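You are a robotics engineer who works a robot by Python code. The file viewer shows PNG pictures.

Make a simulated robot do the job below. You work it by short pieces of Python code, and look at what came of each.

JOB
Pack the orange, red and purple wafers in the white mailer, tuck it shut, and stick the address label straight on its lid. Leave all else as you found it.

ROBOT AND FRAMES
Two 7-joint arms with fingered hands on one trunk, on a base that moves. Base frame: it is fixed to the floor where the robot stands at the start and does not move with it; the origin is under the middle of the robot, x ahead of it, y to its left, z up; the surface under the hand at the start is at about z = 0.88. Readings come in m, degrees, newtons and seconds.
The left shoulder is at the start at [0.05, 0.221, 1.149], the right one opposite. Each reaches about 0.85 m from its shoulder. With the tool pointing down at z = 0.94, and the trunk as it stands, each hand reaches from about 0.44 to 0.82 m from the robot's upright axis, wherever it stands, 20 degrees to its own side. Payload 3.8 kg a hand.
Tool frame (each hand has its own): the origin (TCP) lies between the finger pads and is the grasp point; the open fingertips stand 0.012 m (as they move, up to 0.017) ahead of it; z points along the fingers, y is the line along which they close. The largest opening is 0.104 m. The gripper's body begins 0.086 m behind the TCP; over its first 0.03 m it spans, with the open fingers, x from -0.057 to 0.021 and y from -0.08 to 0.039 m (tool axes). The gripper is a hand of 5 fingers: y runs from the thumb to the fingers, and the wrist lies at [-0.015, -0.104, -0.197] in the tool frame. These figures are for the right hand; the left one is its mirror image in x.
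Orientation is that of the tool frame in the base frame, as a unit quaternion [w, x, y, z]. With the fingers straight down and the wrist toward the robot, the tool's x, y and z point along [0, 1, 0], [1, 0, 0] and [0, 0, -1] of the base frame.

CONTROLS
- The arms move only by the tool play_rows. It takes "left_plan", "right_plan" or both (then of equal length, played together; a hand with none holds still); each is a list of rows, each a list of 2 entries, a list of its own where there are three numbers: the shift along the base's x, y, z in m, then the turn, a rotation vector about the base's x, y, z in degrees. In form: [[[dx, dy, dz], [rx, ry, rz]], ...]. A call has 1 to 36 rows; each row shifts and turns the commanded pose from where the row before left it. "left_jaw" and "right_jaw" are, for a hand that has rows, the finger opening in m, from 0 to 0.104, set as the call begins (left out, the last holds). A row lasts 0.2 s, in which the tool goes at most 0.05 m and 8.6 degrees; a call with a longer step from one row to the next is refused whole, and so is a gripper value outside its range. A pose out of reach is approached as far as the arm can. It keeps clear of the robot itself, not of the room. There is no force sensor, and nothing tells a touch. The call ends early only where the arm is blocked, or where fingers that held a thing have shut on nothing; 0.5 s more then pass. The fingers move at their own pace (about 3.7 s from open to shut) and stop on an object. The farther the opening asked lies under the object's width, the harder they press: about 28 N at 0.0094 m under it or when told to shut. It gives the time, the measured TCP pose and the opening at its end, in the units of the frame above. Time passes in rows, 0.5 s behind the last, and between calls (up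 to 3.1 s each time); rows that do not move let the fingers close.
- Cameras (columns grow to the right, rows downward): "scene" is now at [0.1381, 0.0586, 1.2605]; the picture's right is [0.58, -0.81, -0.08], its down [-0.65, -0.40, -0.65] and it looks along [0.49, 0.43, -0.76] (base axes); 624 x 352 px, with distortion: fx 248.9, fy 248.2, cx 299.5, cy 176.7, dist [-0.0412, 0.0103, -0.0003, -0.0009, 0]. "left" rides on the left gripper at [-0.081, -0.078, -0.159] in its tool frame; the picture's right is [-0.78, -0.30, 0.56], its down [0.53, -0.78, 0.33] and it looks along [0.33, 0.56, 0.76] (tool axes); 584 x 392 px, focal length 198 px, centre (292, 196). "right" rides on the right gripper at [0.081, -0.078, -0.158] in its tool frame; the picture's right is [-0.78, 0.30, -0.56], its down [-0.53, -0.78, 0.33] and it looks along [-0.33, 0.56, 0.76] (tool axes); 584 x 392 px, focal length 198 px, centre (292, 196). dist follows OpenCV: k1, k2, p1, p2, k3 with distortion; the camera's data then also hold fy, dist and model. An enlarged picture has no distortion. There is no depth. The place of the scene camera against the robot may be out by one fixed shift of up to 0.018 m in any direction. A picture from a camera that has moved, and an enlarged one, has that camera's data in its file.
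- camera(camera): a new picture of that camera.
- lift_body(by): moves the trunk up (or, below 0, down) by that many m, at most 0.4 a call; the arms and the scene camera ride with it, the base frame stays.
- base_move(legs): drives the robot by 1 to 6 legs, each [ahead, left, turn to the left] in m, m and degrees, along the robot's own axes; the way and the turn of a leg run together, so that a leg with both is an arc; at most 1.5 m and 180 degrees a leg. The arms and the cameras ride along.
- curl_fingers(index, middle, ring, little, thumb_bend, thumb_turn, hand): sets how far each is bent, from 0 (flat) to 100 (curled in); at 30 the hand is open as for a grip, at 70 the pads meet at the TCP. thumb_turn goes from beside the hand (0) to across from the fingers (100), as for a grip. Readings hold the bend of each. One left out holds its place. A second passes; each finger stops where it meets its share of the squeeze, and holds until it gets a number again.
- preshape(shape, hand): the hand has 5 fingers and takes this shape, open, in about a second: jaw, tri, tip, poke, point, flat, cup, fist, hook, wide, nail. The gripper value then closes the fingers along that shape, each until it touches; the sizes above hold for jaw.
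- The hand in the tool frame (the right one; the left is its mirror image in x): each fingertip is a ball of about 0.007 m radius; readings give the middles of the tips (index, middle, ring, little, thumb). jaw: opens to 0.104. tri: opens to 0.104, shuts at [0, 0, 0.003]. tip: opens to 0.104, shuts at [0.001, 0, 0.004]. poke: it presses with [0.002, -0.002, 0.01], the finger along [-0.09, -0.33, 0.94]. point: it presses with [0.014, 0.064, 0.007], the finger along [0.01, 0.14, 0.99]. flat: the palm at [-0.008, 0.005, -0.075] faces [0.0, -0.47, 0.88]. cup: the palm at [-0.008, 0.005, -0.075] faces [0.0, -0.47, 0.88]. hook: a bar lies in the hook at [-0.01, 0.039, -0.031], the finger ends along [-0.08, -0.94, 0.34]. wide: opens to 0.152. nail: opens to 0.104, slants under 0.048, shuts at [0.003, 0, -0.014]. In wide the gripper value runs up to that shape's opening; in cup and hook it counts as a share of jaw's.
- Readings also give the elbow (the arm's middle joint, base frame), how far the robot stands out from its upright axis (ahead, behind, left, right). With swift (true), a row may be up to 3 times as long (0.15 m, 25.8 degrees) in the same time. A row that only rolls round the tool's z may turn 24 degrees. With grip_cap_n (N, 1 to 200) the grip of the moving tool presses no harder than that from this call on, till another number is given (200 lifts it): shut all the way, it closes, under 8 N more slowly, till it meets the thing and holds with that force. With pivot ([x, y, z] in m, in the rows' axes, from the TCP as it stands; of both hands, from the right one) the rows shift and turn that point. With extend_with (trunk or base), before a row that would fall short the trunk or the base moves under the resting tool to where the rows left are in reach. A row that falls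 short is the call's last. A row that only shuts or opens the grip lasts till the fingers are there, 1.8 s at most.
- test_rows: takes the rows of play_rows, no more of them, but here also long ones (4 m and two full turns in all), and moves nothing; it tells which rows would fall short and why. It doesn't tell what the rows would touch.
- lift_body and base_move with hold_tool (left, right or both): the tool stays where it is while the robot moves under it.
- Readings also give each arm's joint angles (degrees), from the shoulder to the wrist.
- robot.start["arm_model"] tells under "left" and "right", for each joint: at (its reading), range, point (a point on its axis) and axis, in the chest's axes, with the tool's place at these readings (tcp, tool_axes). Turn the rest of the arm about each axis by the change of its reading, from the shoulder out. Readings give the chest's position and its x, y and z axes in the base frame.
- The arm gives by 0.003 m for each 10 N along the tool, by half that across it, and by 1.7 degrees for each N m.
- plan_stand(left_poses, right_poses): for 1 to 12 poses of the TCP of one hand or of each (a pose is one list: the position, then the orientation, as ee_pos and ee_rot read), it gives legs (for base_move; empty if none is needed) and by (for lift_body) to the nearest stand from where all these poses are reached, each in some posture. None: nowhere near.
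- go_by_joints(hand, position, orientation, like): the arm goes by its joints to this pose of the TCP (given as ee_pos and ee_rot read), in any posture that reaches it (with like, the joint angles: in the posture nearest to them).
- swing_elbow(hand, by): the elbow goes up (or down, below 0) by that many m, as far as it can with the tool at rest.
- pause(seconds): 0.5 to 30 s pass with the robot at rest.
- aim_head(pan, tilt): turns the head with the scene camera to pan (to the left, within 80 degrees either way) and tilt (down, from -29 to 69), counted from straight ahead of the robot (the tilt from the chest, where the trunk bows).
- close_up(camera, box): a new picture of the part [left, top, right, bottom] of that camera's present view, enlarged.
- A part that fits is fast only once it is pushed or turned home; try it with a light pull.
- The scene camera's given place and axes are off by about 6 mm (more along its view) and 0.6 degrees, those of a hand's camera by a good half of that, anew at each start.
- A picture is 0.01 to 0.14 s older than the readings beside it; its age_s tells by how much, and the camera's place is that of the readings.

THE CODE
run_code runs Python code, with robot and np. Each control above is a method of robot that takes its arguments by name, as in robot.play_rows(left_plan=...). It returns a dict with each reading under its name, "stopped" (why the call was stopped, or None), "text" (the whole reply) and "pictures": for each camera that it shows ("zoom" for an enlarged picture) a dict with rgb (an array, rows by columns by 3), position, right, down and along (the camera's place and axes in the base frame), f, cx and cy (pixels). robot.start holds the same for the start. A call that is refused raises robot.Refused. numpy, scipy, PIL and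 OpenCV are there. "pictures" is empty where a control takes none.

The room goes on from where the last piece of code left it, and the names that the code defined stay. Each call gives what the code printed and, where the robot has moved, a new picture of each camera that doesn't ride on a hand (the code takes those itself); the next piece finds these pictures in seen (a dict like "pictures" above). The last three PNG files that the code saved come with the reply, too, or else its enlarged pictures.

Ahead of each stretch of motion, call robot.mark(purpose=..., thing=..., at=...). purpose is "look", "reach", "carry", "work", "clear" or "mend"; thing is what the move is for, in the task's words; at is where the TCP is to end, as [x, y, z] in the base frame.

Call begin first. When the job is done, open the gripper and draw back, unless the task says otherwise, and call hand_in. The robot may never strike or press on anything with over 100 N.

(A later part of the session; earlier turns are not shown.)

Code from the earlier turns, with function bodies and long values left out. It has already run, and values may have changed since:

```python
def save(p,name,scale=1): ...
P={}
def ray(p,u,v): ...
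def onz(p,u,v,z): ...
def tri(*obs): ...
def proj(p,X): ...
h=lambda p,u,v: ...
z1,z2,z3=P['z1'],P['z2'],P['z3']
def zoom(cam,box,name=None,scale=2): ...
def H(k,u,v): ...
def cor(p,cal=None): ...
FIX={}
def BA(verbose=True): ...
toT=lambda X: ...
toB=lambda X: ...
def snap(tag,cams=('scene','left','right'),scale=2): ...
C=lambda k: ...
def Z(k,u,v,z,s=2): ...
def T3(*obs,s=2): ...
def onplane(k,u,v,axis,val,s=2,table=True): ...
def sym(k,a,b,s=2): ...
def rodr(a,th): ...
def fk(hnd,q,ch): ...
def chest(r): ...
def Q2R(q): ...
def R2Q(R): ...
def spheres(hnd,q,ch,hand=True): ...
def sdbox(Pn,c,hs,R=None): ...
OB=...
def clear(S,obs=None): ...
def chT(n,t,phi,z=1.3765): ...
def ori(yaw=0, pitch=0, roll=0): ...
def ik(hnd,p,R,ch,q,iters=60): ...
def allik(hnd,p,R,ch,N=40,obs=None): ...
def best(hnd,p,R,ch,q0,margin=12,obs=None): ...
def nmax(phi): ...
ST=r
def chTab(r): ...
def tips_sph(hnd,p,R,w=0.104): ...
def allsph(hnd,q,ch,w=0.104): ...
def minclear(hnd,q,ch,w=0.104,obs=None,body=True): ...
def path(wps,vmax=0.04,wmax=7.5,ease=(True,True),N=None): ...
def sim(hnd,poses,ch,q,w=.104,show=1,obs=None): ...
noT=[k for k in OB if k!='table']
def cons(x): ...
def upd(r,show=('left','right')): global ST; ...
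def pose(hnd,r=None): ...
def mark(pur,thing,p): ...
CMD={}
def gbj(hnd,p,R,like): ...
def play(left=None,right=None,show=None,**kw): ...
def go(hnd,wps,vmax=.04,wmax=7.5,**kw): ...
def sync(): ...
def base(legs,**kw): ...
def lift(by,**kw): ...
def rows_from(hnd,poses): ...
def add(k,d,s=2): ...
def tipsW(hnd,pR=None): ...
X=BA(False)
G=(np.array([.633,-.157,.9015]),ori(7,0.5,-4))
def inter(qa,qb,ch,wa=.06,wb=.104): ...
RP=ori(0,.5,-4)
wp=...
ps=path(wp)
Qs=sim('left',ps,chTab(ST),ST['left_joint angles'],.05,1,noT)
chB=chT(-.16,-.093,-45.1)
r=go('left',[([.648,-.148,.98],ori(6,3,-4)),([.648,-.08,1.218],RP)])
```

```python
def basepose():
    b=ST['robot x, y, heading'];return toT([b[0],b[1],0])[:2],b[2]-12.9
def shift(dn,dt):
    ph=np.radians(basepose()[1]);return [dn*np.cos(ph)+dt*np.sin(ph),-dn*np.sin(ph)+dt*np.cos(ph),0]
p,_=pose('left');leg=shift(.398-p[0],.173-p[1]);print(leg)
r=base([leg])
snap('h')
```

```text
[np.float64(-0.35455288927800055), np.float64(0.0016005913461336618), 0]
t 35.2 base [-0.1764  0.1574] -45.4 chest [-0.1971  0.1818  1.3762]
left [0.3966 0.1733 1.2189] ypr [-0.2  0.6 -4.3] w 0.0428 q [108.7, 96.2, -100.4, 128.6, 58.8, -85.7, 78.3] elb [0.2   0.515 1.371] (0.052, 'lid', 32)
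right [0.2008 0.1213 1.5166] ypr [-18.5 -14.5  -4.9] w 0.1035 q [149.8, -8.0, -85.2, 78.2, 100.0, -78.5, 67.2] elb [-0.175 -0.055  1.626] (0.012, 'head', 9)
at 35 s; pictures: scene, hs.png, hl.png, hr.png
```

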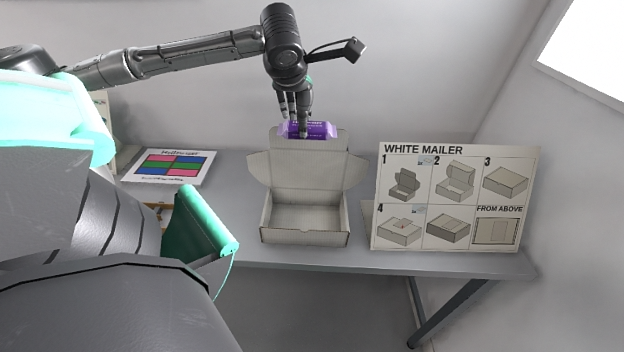

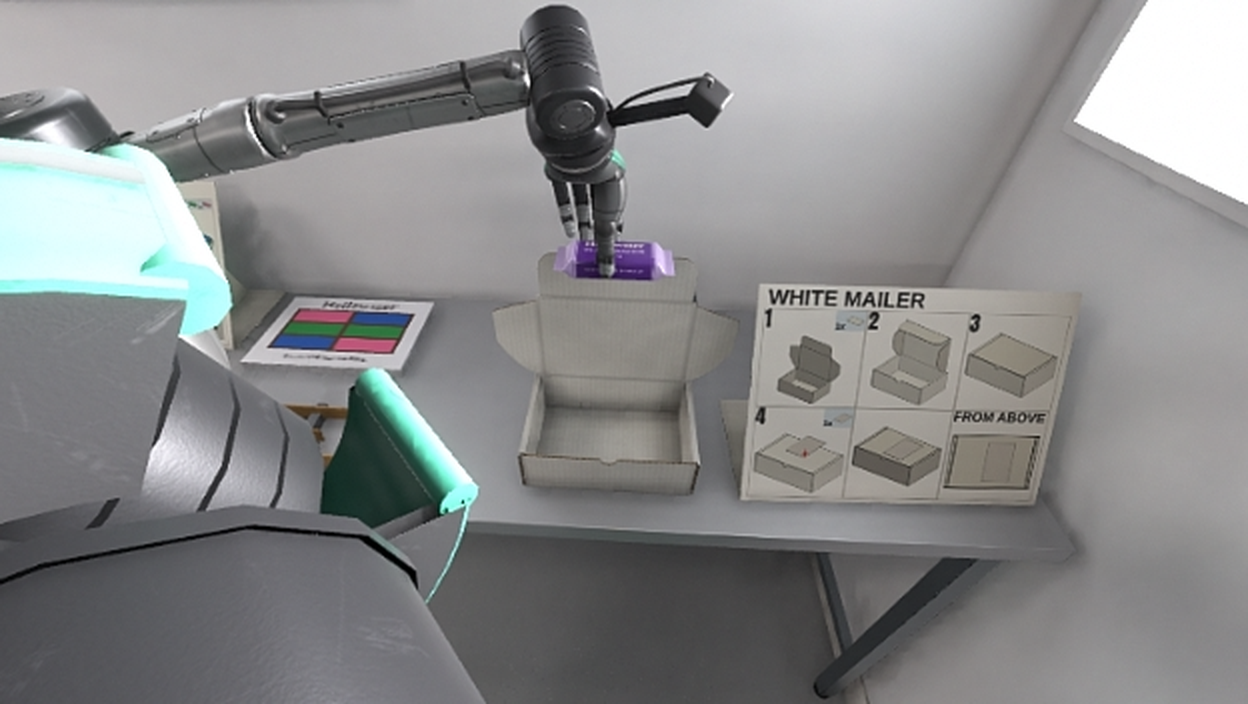

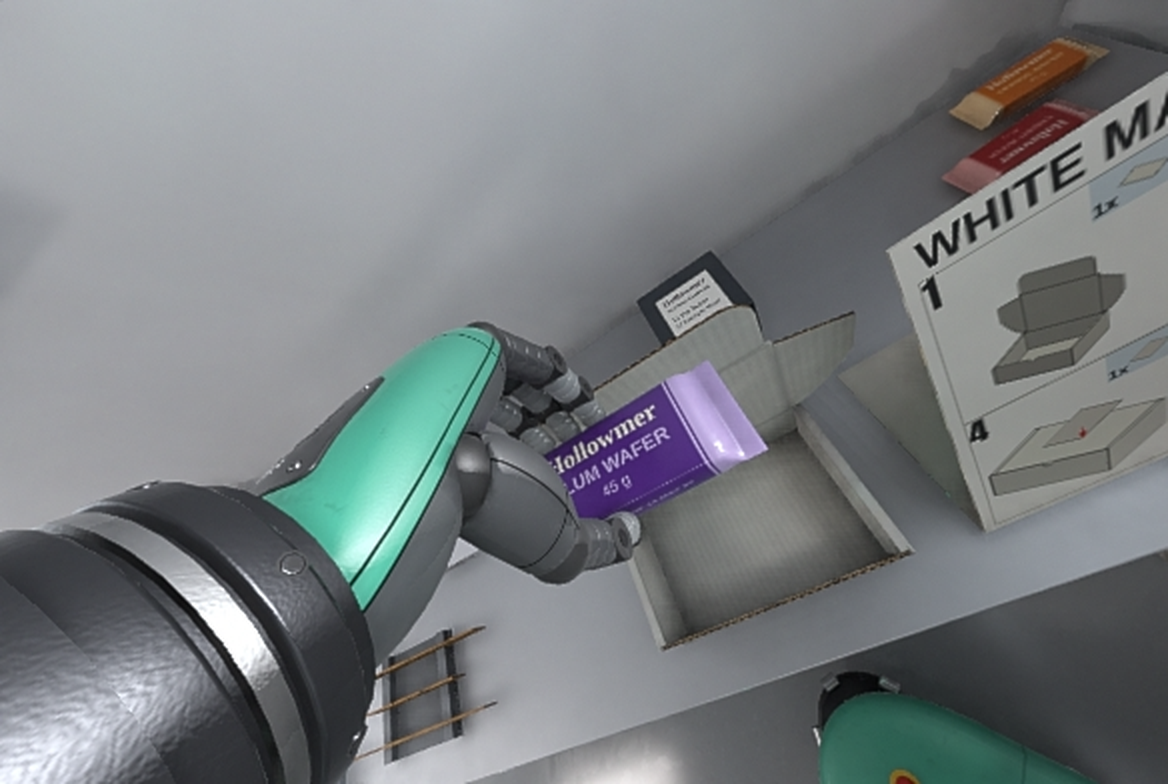

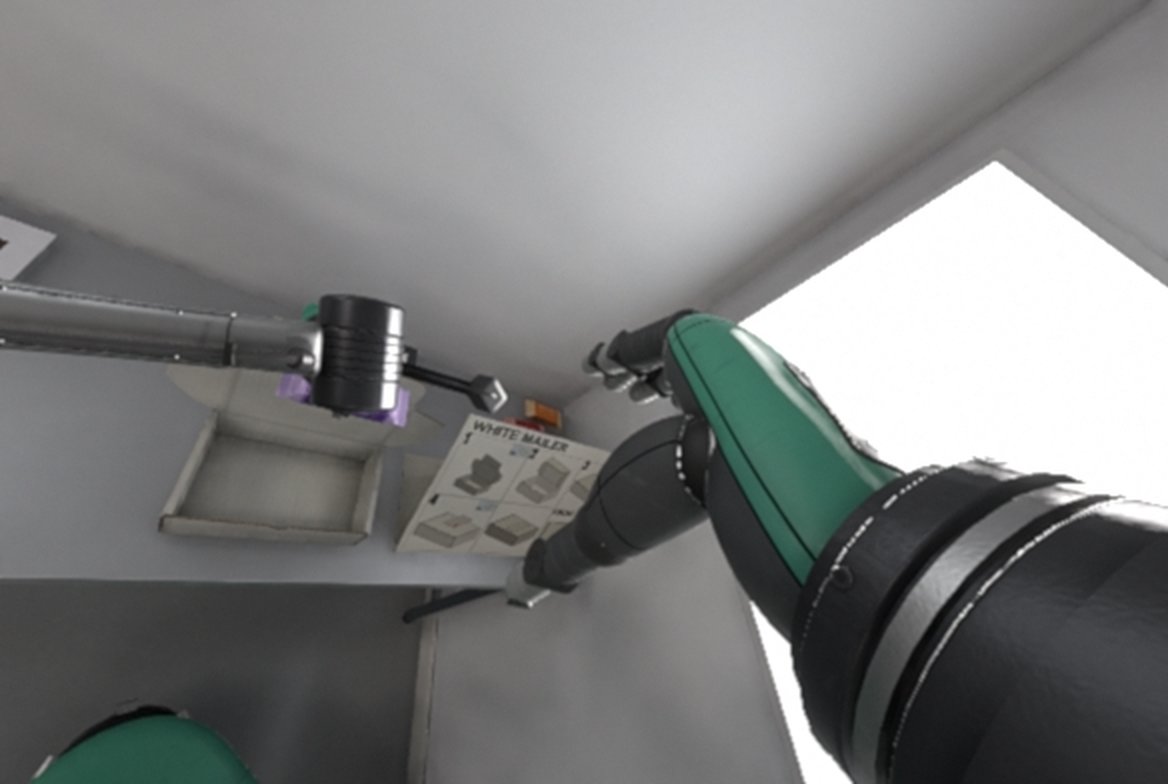

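```python
zoom('scene',[265,105,350,150],'hw')
zoom('scene',[235,120,380,255],'hm')
zoom('left',[290,140,470,335],'hml');
```

```text
at 35 s; pictures: hw.png, hm.png, hml.png
```

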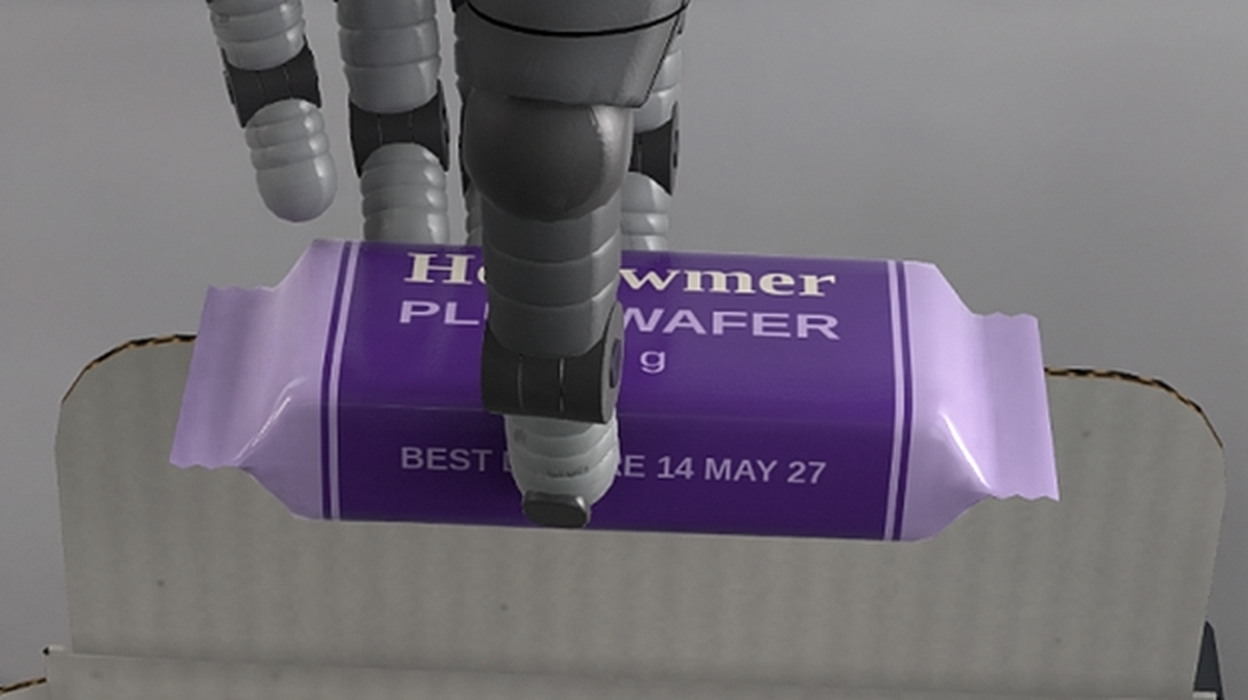

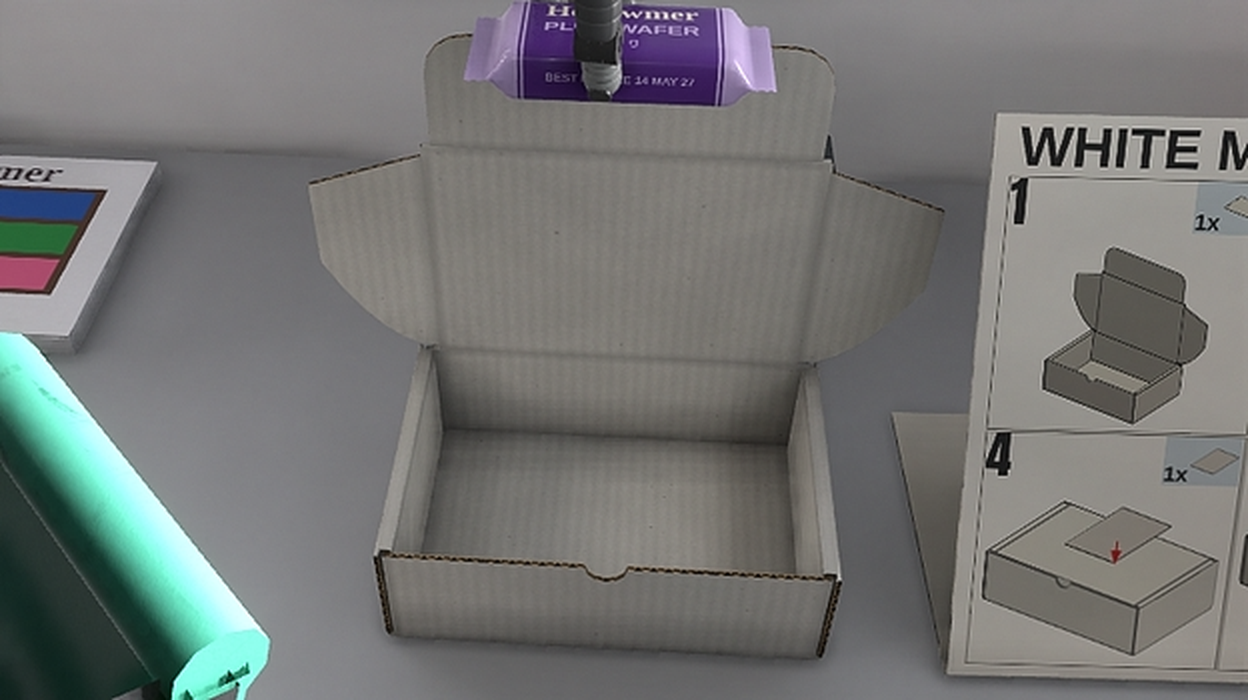

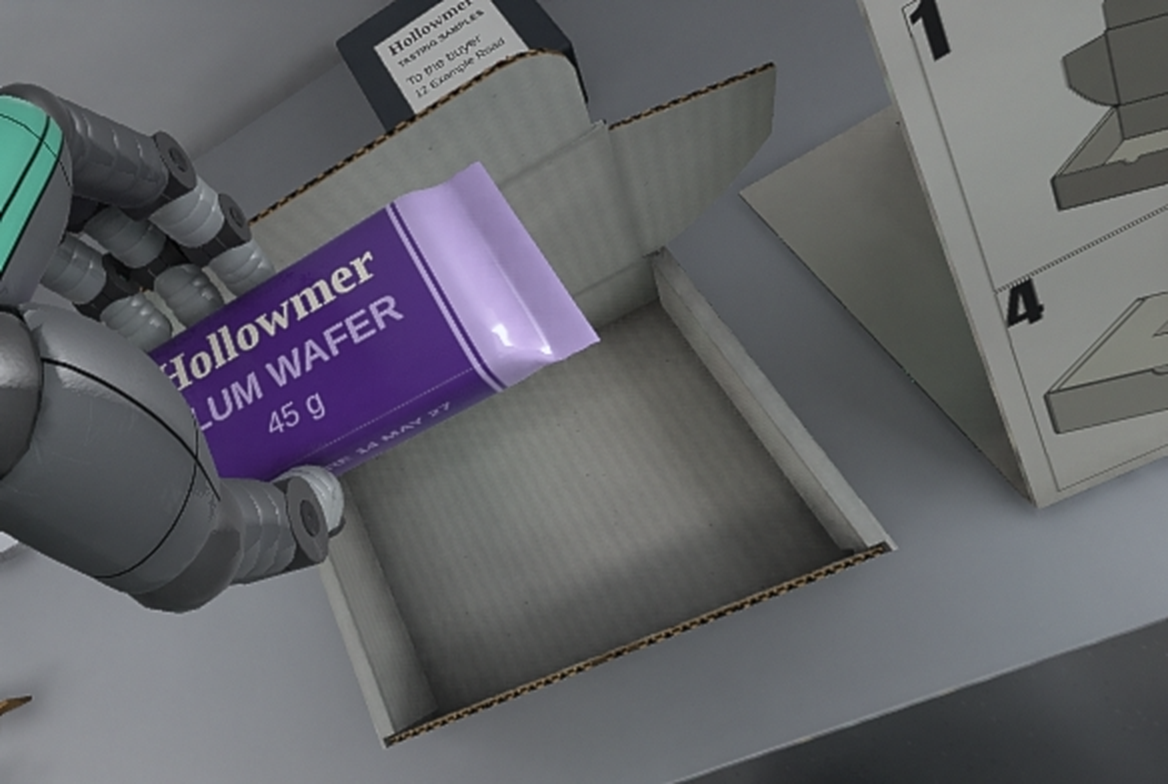

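```python
add('hm',dict(FLt=(374,556),FRt=(842,581),FLb=(388,633),FRb=(824,657),earL=(309,184),earR=(945,211),flBL=(443,429),cardTL=(996,112),cardBL=(946,675),BLt=(420,345),BRt=(818,364),lidL=(421,144),lidR=(833,161)))
add('hml',dict(FLt=(386,748),FRt=(898,548),earR=(775,65),cardBL=(1039,508),BRt=(664,247),lidR=(599,121),labBL=(373,47)))
add('hw',dict(thumb=(562,470),little=(296,182)))
tw=tipsW('left');FIX['thumb']=(toB(tw[4]),.002);FIX['little']=(toB(tw[3]),.001)
X=BA(False)
for n in ['FLt','FRt','FLb','FRb','BLt','BRt','flBL','lidL','lidR','earL','earR','labFL','labFR','labBL','labBR','tcorner','cardBL']: print(n,toT(X[n]))
print(tw)
nf=tw[4][0]+.006
print('wafer side',onplane('hw',750,421,0,nf),onplane('hw',750,535,0,nf),onplane('hw',750,256,0,nf+.044))
print('body ends',onplane('hw',298,516,0,nf),onplane('hw',922,540,0,nf),onplane('hw',169,462,0,nf-.004),onplane('hw',1060,500,0,nf-.004))
for nm,uv in dict(floor=(615,436),hinge=(615,356),tuckcrease=(620,153),earLtop=(420,156),earLtip=(309,184),earL2=(322,260),earL3=(355,305),earL4=(400,336),earLbot=(425,344),crL1=(428,160),crL2=(440,335),crR1=(824,175),crR2=(803,350),tuckL=(428,140),tuckL2=(424,70),tuckL3=(460,34),tuckR=(826,158),inL=(433,348),inR=(803,366)).items():print(nm,onplane('hm',*uv,0,.470))
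print('front',onplane('hm',500,561,0,.318),onplane('hm',500,640,0,.318),onplane('hm',606,580,0,.318))
```

```text
scene [-0.0021 -0.0003  0.    ] [-0.0498 -0.0764 -0.6805]
left [-0.0121  0.0005 -0.0022] [ 0.3606 -0.2304  0.5643]
right [ 0.0018 -0.0039 -0.0071] [-0.4477 -0.339   0.3585]
FLt [0.3181 0.2927 0.9572]
FRt [0.3173 0.0535 0.9623]
FLb [0.3184 0.2916 0.8883]
FRb [0.3165 0.0533 0.8915]
BLt [0.4706 0.2906 0.9601]
BRt [0.4709 0.0534 0.9589]
flBL [0.4682 0.2825 0.8898]
lidL [0.4725 0.2793 1.1071]
lidR [0.4729 0.0656 1.1076]
earL [0.4727 0.344  1.0778]
earR [0.4711 0.0017 1.0793]
labFL [0.5737 0.1223 0.9585]
labFR [0.5734 0.0458 0.9582]
labBL [0.6869 0.1216 0.9618]
labBR [0.6866 0.0455 0.961 ]
tcorner [ 0.7554 -0.4544  0.8883]
cardBL [ 0.3115 -0.0133  0.8883]
[[0.4241 0.1661 1.2146]
 [0.4256 0.1839 1.2137]
 [0.4245 0.2007 1.2164]
 [0.4217 0.2168 1.2268]
 [0.3659 0.1732 1.217 ]]
wafer side [0.3719 0.1554 1.2248] [0.3719 0.1544 1.2057] [0.4159 0.1558 1.2261]
body ends [0.3719 0.2202 1.206 ] [0.3719 0.1296 1.2059] [0.3679 0.2379 1.2169] [0.3679 0.111  1.2162]
floor [0.47   0.1718 0.8884]
hinge [0.47   0.1737 0.9601]
tuckcrease [0.47   0.1748 1.1092]
earLtop [0.47   0.2801 1.1021]
earLtip [0.47   0.3422 1.0804]
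earL2 [0.47   0.3421 1.0263]
earL3 [0.47   0.327  0.9924]
earL4 [0.47   0.3025 0.9687]
earLbot [0.47   0.2879 0.9629]
crL1 [0.47   0.2761 1.0997]
crL2 [0.47   0.2783 0.971 ]
crR1 [0.47   0.068  1.1003]
crR2 [0.47   0.0631 0.9722]
tuckL [0.47   0.2751 1.1126]
tuckL2 [0.47   0.274  1.1551]
tuckL3 [0.47   0.2547 1.1764]
tuckR [0.47   0.0685 1.1112]
inL [0.47   0.2833 0.9598]
inR [0.47   0.0615 0.9589]
front [0.318  0.2269 0.9599] [0.318  0.2295 0.8873] [0.318  0.1723 0.9482]
at 35 s; pictures: none, as the robot has not moved
```

```python
OB['lid']=([.472,.172,1.03],np.array([.003,.107,.148]),None)
r=go('left',[([.402,.173,.9052],RP)])
mark('clear','purple wafer',[.40,.173,1.21])
r=play(left=[CMD['left']],left_jaw=.062)
print(tipsW('left'))
snap('i',['left']);zoom('scene',[235,120,380,255],'z1');
```

```text
t 37.6 base [-0.1762  0.1571] -45.4 chest [-0.1969  0.1812  1.3765]
left [0.4019 0.1721 0.9039] ypr [-0.2  0.6 -4.3] w 0.0436 q [74.8, 73.9, -122.2, 104.7, 20.5, -51.0, 120.1] elb [0.253 0.43  1.333] (0.017, 'lid', 38)
t 39.1 base [-0.1762  0.1571] -45.4 chest [-0.194   0.1813  1.3762]
left [0.4022 0.1722 0.9034] ypr [-0.2  0.6 -4.3] w 0.0622 q [74.8, 73.8, -122.2, 104.6, 20.6, -51.0, 120.1] elb [0.254 0.433 1.331] (0.009, 'lid', 38)
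[[0.4397 0.1658 0.8996]
 [0.4398 0.1825 0.8978]
 [0.4399 0.1994 0.9009]
 [0.4431 0.2164 0.9119]
 [0.3624 0.1721 0.9008]]
at 39 s; pictures: scene, il.png, z1.png
```

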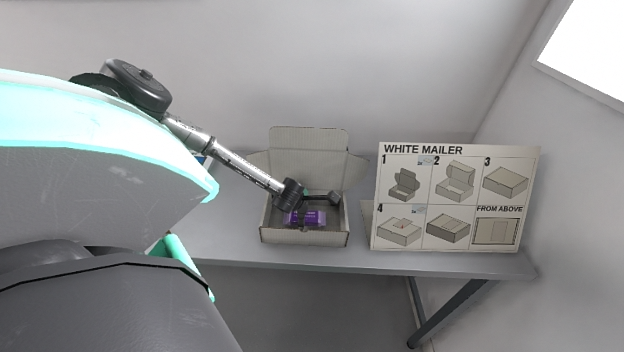

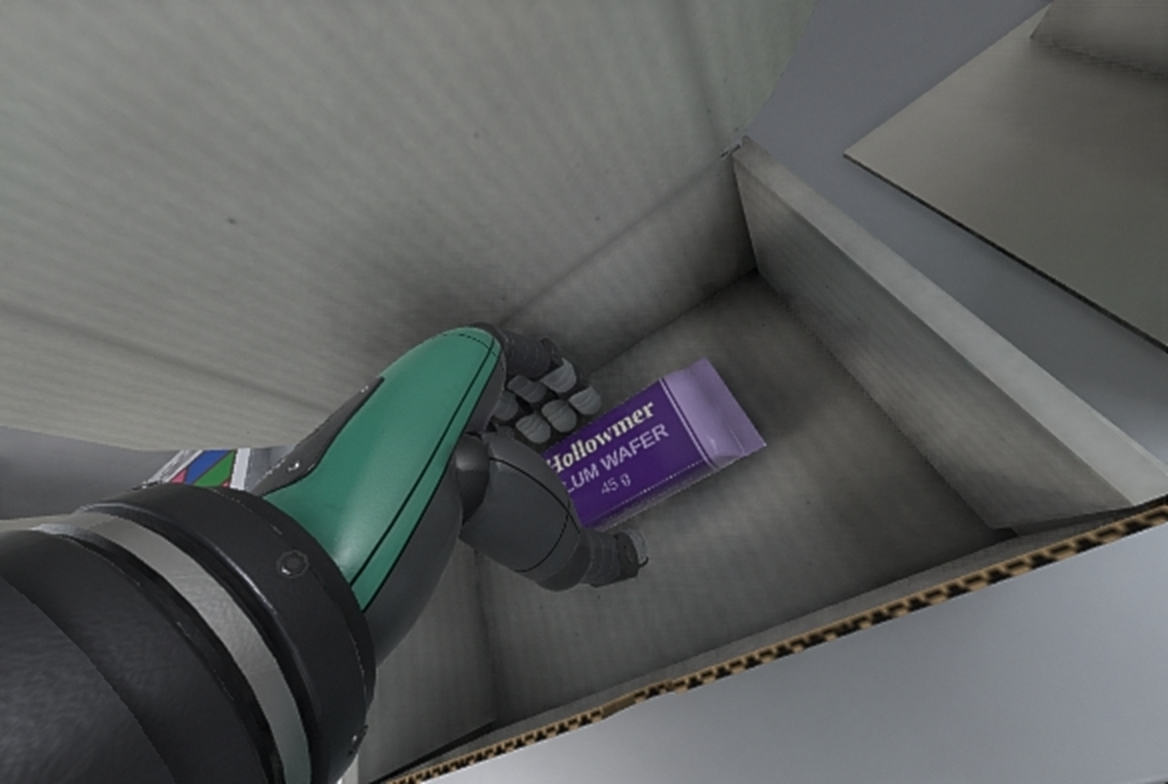

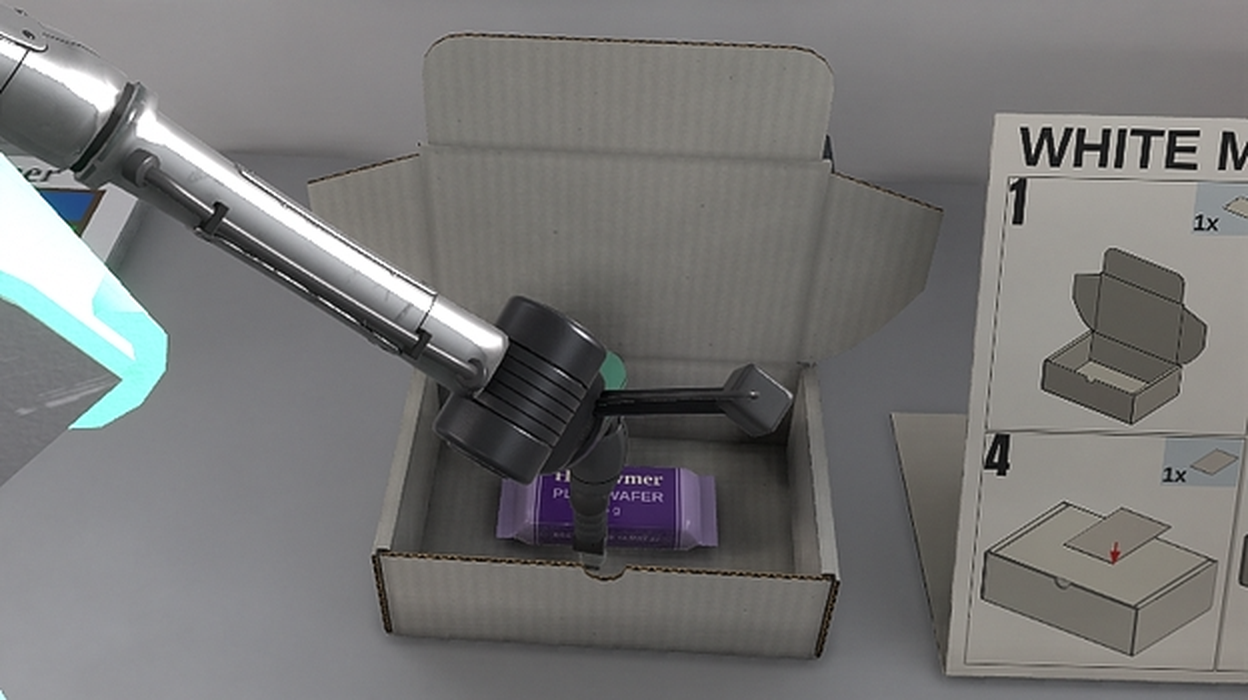

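```python
r=go('left',[([.401,.173,.96],RP),([.392,.07,1.222],ori(3,2,-4))])
mark('reach','red wafer',[.6325,-.301,.903])
if not r['stopped']:
    r=base([[.354,0,0.2]])
G=(np.array([.6325,-.301,.9025]),ori(3.2,1,-4))
ps=path([CMD['left'],(np.array([.643,-.285,1.04]),ori(3.2,4,-4)),(np.array([.634,-.301,.94]),ori(3.2,3.5,-4)),G],.04)
Qs=sim('left',ps,chTab(ST),ST['left_joint angles'],.064,1,noT)
```

```text
t 41.7 base [-0.1762  0.1572] -45.4 chest [-0.1939  0.1812  1.3758]
left [0.3926 0.0675 1.2213] ypr [ 2.9  2.1 -3.9] w 0.0626 q [105.3, 72.9, -99.0, 117.5, 61.3, -90.7, 92.8] elb [0.262 0.418 1.399] (0.047, 'lid', 32)
t 45.1 base [ 0.0732 -0.0898] -45.2 chest [ 0.0508 -0.0659  1.3756]
left [ 0.6382 -0.1758  1.222 ] ypr [ 3.  2. -4.] w 0.0626 q [105.2, 73.0, -99.0, 117.5, 61.3, -90.6, 92.8] elb [0.51  0.174 1.402] (0.088, 'back', 37)
right [ 0.4454 -0.1245  1.5179] ypr [-18.4 -14.7  -4.9] w 0.1035 q [150.0, -7.9, -85.3, 78.2, 100.2, -78.3, 67.1] elb [ 0.075 -0.303  1.625] (0.012, 'head', 9)
0 [ 0.639 -0.188  1.21 ] [ 104.   71. -100.  116.   61.  -89.   94.] 0.0 (0.085, 'back', 37) [0.51 0.16 1.4 ]
1 [ 0.641 -0.208  1.187] [ 101.   67. -101.  112.   59.  -87.   96.] 0.0 (0.083, 'back', 37) [0.52 0.14 1.4 ]
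2 [ 0.642 -0.231  1.156] [  98.   62. -103.  108.   58.  -84.   99.] 0.0 (0.082, 'back', 37) [0.52 0.12 1.39]
3 [ 0.643 -0.251  1.124] [  95.   57. -104.  104.   56.  -81.  102.] 0.0 (0.081, 'back', 37) [0.53 0.1  1.38]
4 [ 0.643 -0.268  1.09 ] [  91.   53. -105.   99.   54.  -78.  104.] 0.0 (0.07, 'win', 27) [0.53 0.07 1.37]
5 [ 0.643 -0.281  1.054] [  88.   49. -107.   95.   52.  -74.  106.] 0.0 (0.057, 'win', 27) [0.53 0.05 1.36]
6 [ 0.642 -0.29   1.017] [  84.   45. -108.   90.   50.  -71.  108.] 0.0 (0.056, 'win', 27) [0.53 0.04 1.34]
7 [ 0.638 -0.298  0.98 ] [  80.   42. -109.   85.   48.  -68.  111.] 0.0 (0.031, 'card', 23) [0.52 0.02 1.33]
8 [ 0.634 -0.301  0.942] [  77.   38. -110.   81.   46.  -65.  113.] 0.0 (0.019, 'card', 23) [0.52 0.01 1.31]
9 [ 0.633 -0.301  0.916] [  74.   36. -111.   77.   43.  -63.  116.] 0.0 (0.025, 'card', 23) [ 0.51 -0.    1.3 ]
10 [ 0.632 -0.301  0.902] [  72.   34. -112.   75.   41.  -62.  118.] 0.0 (0.029, 'card', 23) [ 0.51 -0.01  1.29]
at 45 s; pictures: scene
```

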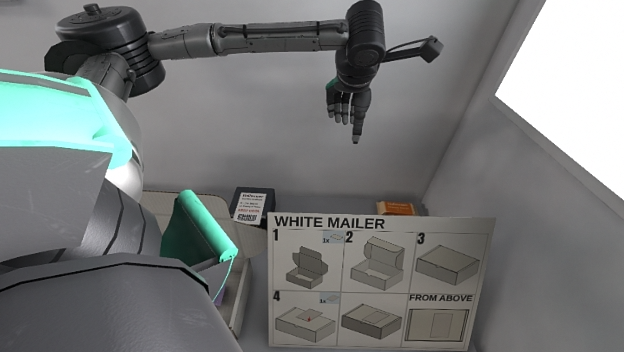

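```python
print(np.mean([toT(X['r%d'%i]) for i in (1,2,3,4)],0),np.mean([toT(X['o%d'%i]) for i in (1,2,3,4)],0))
G=(np.array([.6325,-.301,.9025]),ori(3.2,1,-4))
ps=path([CMD['left'],(np.array([.643,-.285,1.04]),ori(3.2,4,-4)),(np.array([.634,-.301,.94]),ori(3.2,4.5,-4)),G],.04)
r=play(left=ps);print(tipsW('left'))
snap('j',['left','right'])
```

```text
[ 0.6323 -0.3007  0.8965] [ 0.705  -0.3668  0.8957]
t 47.8 base [ 0.0732 -0.0898] -45.2 chest [ 0.0522 -0.0685  1.3759]
left [ 0.6334 -0.3029  0.9018] ypr [ 3.3  0.9 -3.8] w 0.0626 q [72.4, 34.3, -112.0, 75.5, 40.5, -63.0, 118.3] elb [ 0.51  -0.011  1.283] (0.028, 'card', 23)
[[ 0.6712 -0.307   0.8977]
 [ 0.6702 -0.2903  0.8961]
 [ 0.6694 -0.2735  0.8993]
 [ 0.6715 -0.2563  0.9105]
 [ 0.5941 -0.3054  0.9   ]]
at 48 s; pictures: scene, jl.png, jr.png
```

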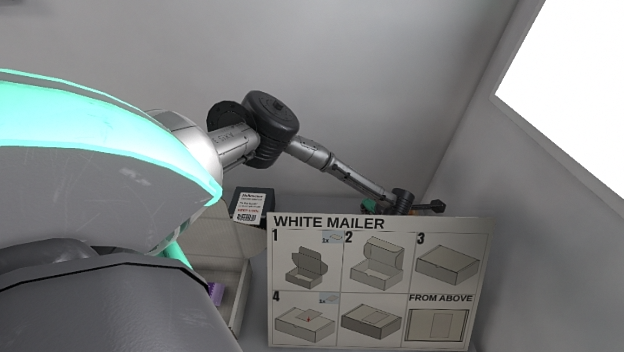

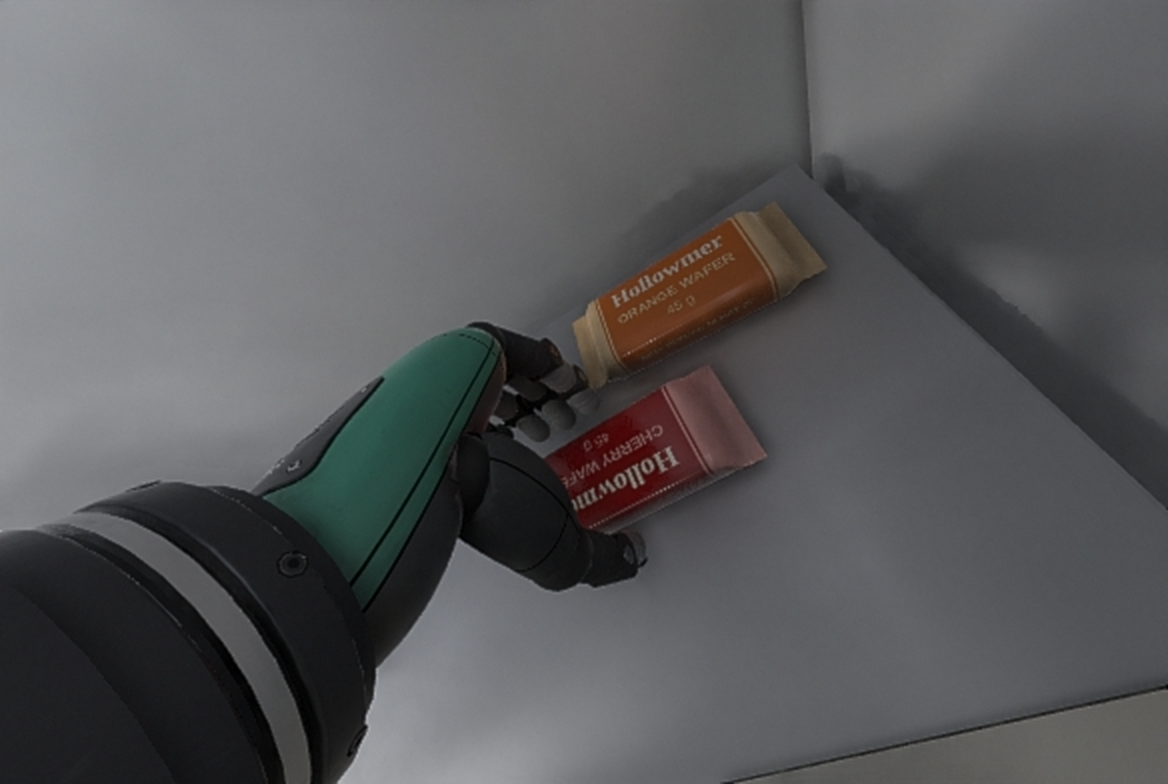

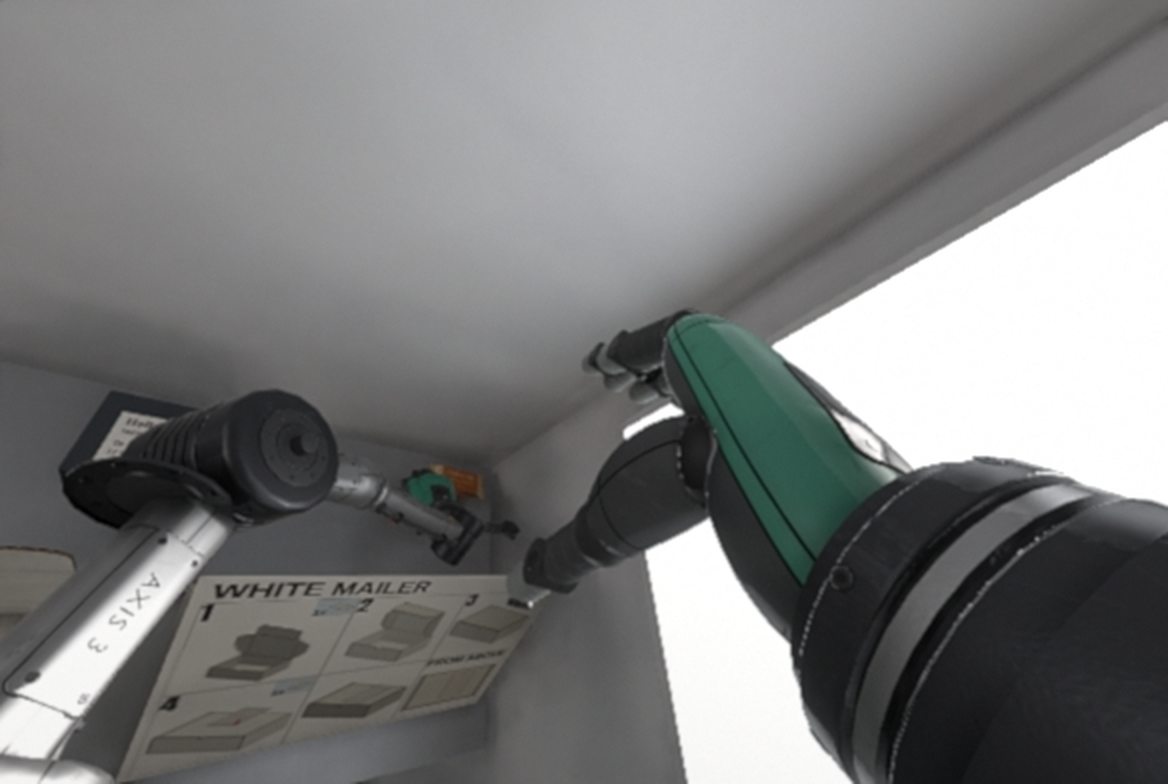

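```python
add('jl',dict(o1=(571,323),o3=(828,266),o4=(776,201),tcorner=(797,164),r3=(767,456),r4=(710,365),g_o=(691,302)))
X=BA(False)
for n in ['o1','o2','o3','o4','tcorner']:print(n,toT(X[n]))
A=np.zeros((2,2));bb=np.zeros(2)
for k,u,v in [('jl',808,100),('as',880,175),('s2',598,40),('hs',1010,190),('cl',1060,160),('al',1072,12),('cs',930,240)]:
    o,dd=ray(C(k),u/2,v/2);dd=dd[:2]/np.linalg.norm(dd[:2]);M=np.eye(2)-np.outer(dd,dd);A+=M;bb+=M@o[:2]
print('corner',toT(np.r_[np.linalg.solve(A,bb),0]))
r=play(left=[CMD['left']],left_jaw=0.036,grip_cap_n=8)
mark('carry','red wafer',[.402,.173,.924])
if .039<r['left_width']<.05:
    r=go('left',[([.635,-.30,.94],ori(3.2,4.5,-4)),([.645,-.27,1.05],ori(3,3,-4)),([.643,-.075,1.218],RP)])
snap('k',['left'])
```

```text
scene [-0.0018  0.0001 -0.0001] [-0.0528 -0.0365 -0.6764]
left [-0.0113  0.001  -0.0024] [ 0.3754 -0.2075  0.4884]
right [ 0.0019 -0.003  -0.0072] [-0.4285 -0.2926  0.348 ]
o1 [ 0.7323 -0.304   0.8984]
o2 [ 0.6808 -0.3023  0.8964]
o3 [ 0.6761 -0.4305  0.8957]
o4 [ 0.7295 -0.4345  0.8927]
tcorner [ 0.7571 -0.4592  0.8828]
corner [ 0.7793 -0.4854  0.    ]
t 48.9 base [ 0.0732 -0.0898] -45.2 chest [ 0.0524 -0.0684  1.3759]
left [ 0.6337 -0.3022  0.9039] ypr [ 3.3  0.8 -3.7] w 0.0438 q [72.5, 34.3, -112.0, 75.6, 40.5, -63.1, 118.2] elb [ 0.51  -0.011  1.283] (0.028, 'card', 23)
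t 52.0 base [ 0.0732 -0.0898] -45.2 chest [ 0.0531 -0.0674  1.3752]
left [ 0.6434 -0.0759  1.2185] ypr [-0.1  0.5 -4.4] w 0.0427 q [103.9, 95.6, -95.8, 128.6, 59.1, -85.6, 78.9] elb [0.448 0.266 1.373] (0.088, 'back', 38)
at 52 s; pictures: scene, kl.png
```

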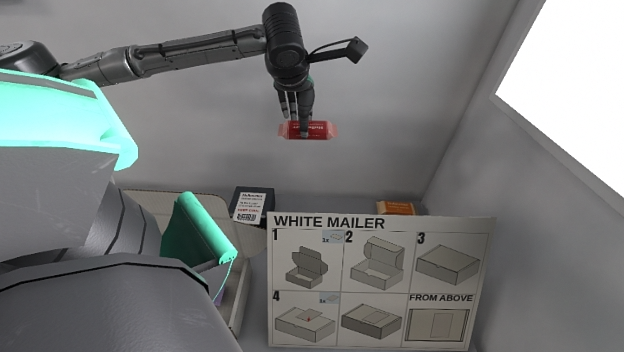

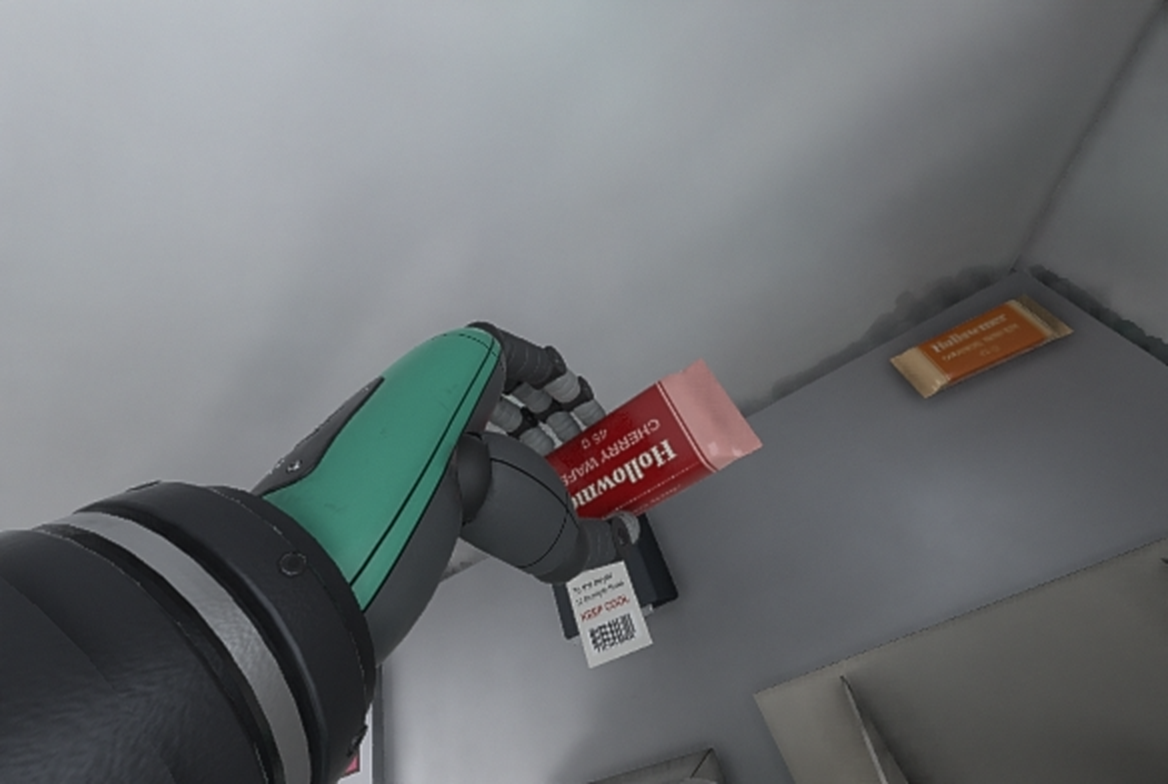

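```python
p,_=pose('left');r=base([shift(.398-p[0],.173-p[1])])
p,_=pose('left')
if not r['stopped'] and abs(p[0]-.398)<.012:
    r=go('left',[([.402,.172,.9257],RP)])
    mark('clear','red wafer',[.392,.05,1.222])
    r=play(left=[CMD['left']],left_jaw=.062)
snap('l',['left']);zoom('scene',[235,120,380,255],'z1');
```

```text
t 54.4 base [-0.1741  0.1585] -45.1 chest [-0.1928  0.177   1.3736]
left [0.399  0.1714 1.2158] ypr [ 0.1  0.7 -4.1] w 0.043 q [103.9, 95.5, -95.8, 128.7, 59.0, -85.7, 79.0] elb [0.199 0.515 1.371] (0.047, 'lid', 32)
right [0.2039 0.1196 1.5157] ypr [-18.5 -14.4  -4.9] w 0.1035 q [150.0, -8.0, -85.3, 77.8, 100.3, -78.5, 66.8] elb [-0.172 -0.054  1.622] (0.012, 'head', 9)
t 56.7 base [-0.174   0.1584] -45.1 chest [-0.1957  0.1803  1.3736]
left [0.3993 0.1737 0.9297] ypr [ 0.   0.1 -4.1] w 0.0441 q [77.3, 77.5, -120.6, 109.3, 22.5, -54.0, 116.0] elb [0.248 0.447 1.34 ] (0.014, 'ears', 38)
t 58.1 base [-0.174   0.1584] -45.1 chest [-0.1931  0.1807  1.3729]
left [0.4008 0.174  0.9278] ypr [-0.2  0.3 -3.9] w 0.0611 q [77.1, 77.3, -120.7, 109.2, 22.5, -53.9, 116.1] elb [0.248 0.445 1.338] (0.009, 'ears', 38)
at 58 s; pictures: scene, ll.png, z1.png
```

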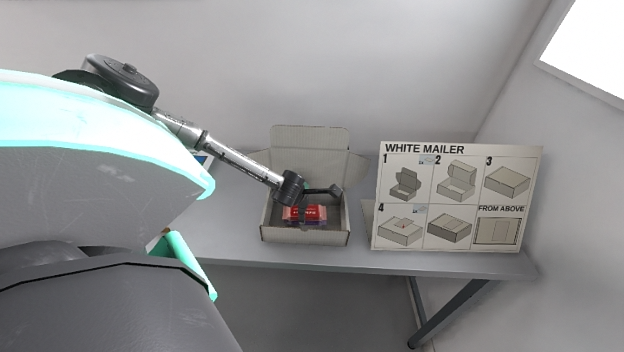

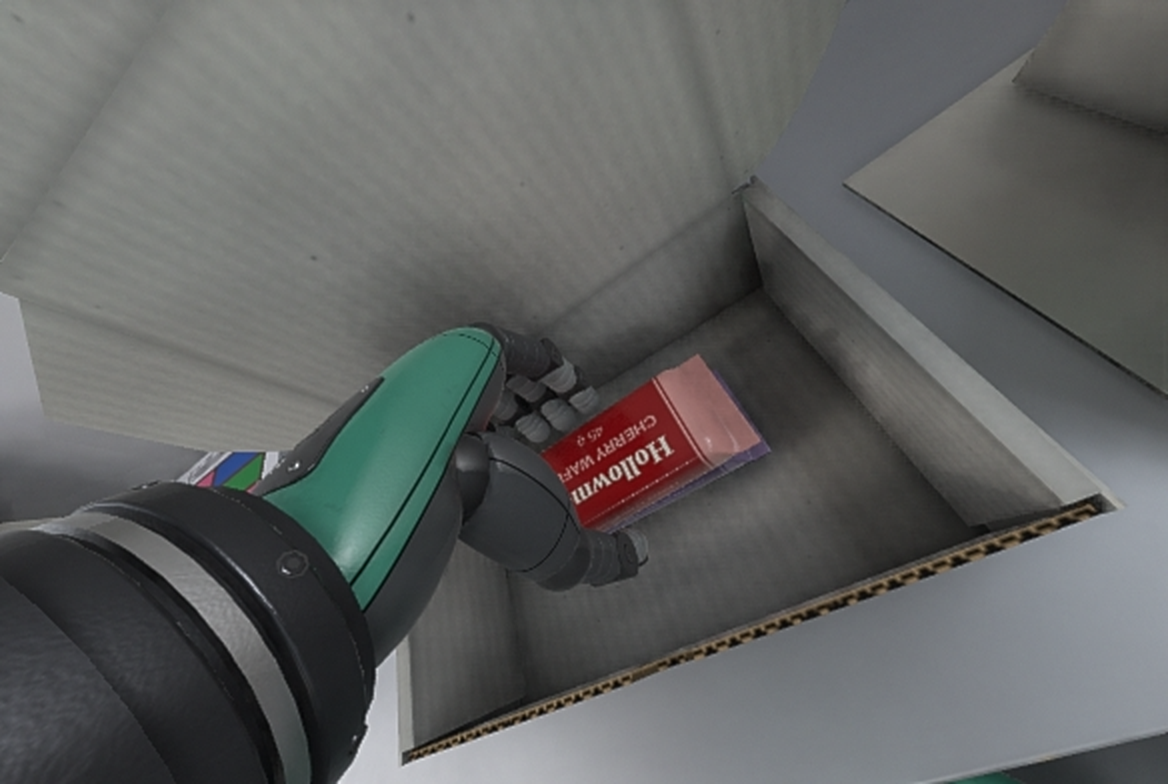

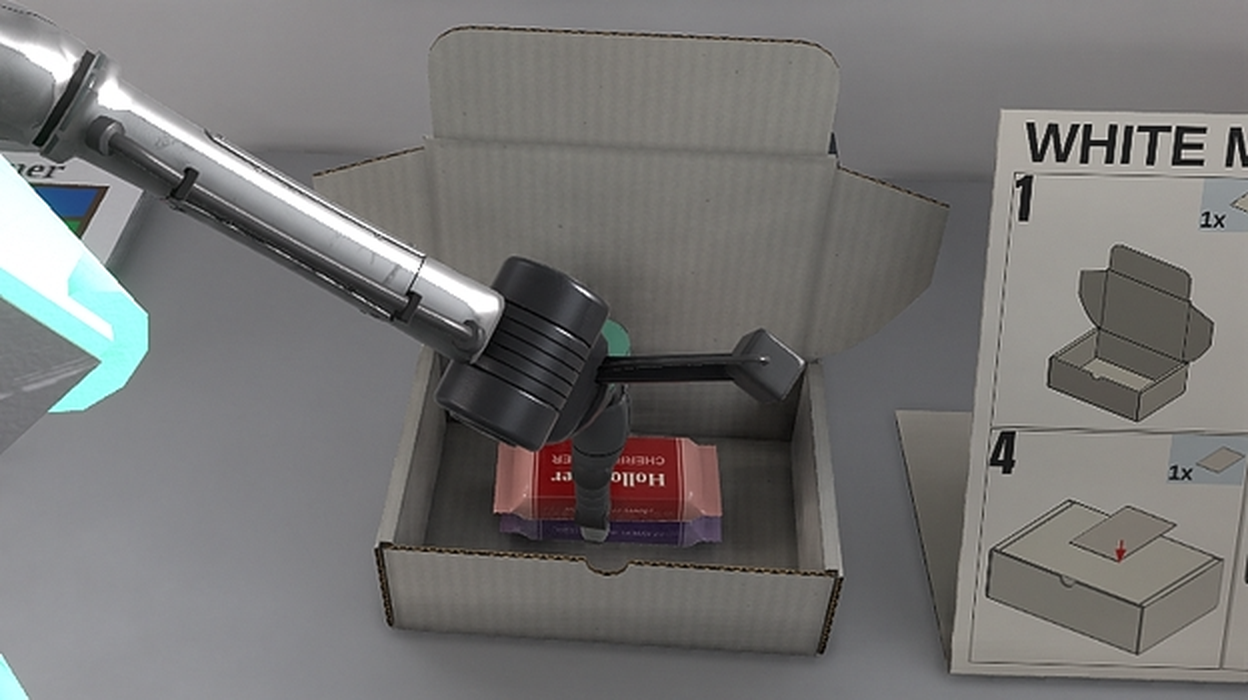

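```python
P['l2l']=P['ll'];P['ll']=z3
OB['back']=([.779+.5,0,1],np.array([.5,3,2]),None)
r=go('left',[([.401,.172,.97],RP),([.398,.03,1.222],ori(0,2,-5))])
mark('reach','orange wafer',[.7047,-.362,.903])
if not r['stopped']:
    r=base([[.362,0,0]])
G=(np.array([.7045,-.362,.903]),ori(-1.8,.7,-4.5))
ps=path([CMD['left'],(np.array([.69,-.325,1.05]),ori(-1.8,1,-6)),(np.array([.7045,-.361,.94]),ori(-1.8,.7,-5)),G],.04)
Qs=sim('left',ps,chTab(ST),ST['left_joint angles'],.062,1,noT)
print(robot.test_rows(left_plan=rows_from('left',ps))['text'])
snap('m',['left']);print([proj(C('ml'),X[n])[0]*2 for n in ['o1','o2','o3','o4']])
```

```text
t 60.7 base [-0.174   0.1584] -45.1 chest [-0.1932  0.1802  1.3733]
left [0.3952 0.0302 1.2242] ypr [ 0.   1.6 -4.8] w 0.0614 q [103.1, 66.6, -96.7, 112.4, 61.3, -88.9, 91.8] elb [0.269 0.391 1.403] (0.047, 'lid', 33)
t 63.9 base [ 0.0851 -0.1021] -45.0 chest [ 0.0646 -0.0789  1.3736]
left [ 0.6514 -0.2281  1.2229] ypr [ 0.   1.9 -4.9] w 0.0614 q [103.0, 66.7, -96.7, 112.3, 61.6, -88.7, 91.8] elb [0.53  0.13  1.402] (0.067, 'back', 38)
right [ 0.4601 -0.1376  1.5158] ypr [-18.3 -14.4  -4.9] w 0.1035 q [149.9, -8.0, -85.1, 77.8, 100.1, -78.6, 66.8] elb [ 0.082 -0.313  1.621] (0.012, 'head', 9)
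0 [ 0.655 -0.238  1.209] [102.  65. -98. 111.  60. -87.  93.] 0.0 (0.065, 'back', 38) [0.53 0.12 1.4 ]
1 [ 0.662 -0.255  1.184] [ 99.  62. -99. 108.  58. -84.  94.] 0.0 (0.058, 'back', 38) [0.54 0.11 1.39]
2 [ 0.67  -0.274  1.152] [  96.   58. -101.  103.   55.  -80.   96.] 0.0 (0.05, 'back', 38) [0.54 0.09 1.39]
3 [ 0.677 -0.293  1.119] [  92.   54. -102.   98.   53.  -76.   98.] 0.0 (0.043, 'back', 38) [0.54 0.07 1.38]
4 [ 0.684 -0.309  1.086] [  89.   50. -103.   92.   51.  -72.   99.] 0.0 (0.036, 'back', 38) [0.54 0.05 1.36]
5 [ 0.69  -0.325  1.051] [  86.   45. -104.   86.   49.  -68.  100.] 0.0 (0.026, 'win', 27) [0.54 0.02 1.35]
6 [ 0.696 -0.34   1.016] [  82.   40. -105.   78.   48.  -64.  101.] 0.0 (0.024, 'back', 38) [ 0.54 -0.    1.33]
7 [ 0.702 -0.353  0.981] [  78.   35. -106.   69.   48.  -60.  101.] 0.0 (0.018, 'back', 38) [ 0.53 -0.03  1.31]
8 [ 0.704 -0.361  0.943] [  74.   30. -106.   60.   47.  -56.  100.] 0.0 (0.015, 'back', 38) [ 0.51 -0.05  1.29]
9 [ 0.704 -0.362  0.916] [  71.   26. -107.   54.   47.  -53.  100.] 0.0 (0.015, 'side', 27) [ 0.5  -0.06  1.28]
10 [ 0.704 -0.362  0.903] [  70.   24. -107.   51.   47.  -52.  100.] 0.0 (0.014, 'side', 27) [ 0.5  -0.07  1.27]
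every row is in reach
left fingertips at the last pose, as now bent (base frame): [[0.805, -0.193, 0.9], [0.803, -0.176, 0.9], [0.8, -0.16, 0.901], [0.798, -0.144, 0.912], [0.729, -0.202, 0.902]]
[array([756.776 , 432.9198]), array([780.6002, 472.0892]), array([899.5571, 419.9142]), array([867.2987, 379.7797])]
at 64 s; pictures: scene, ml.png
```

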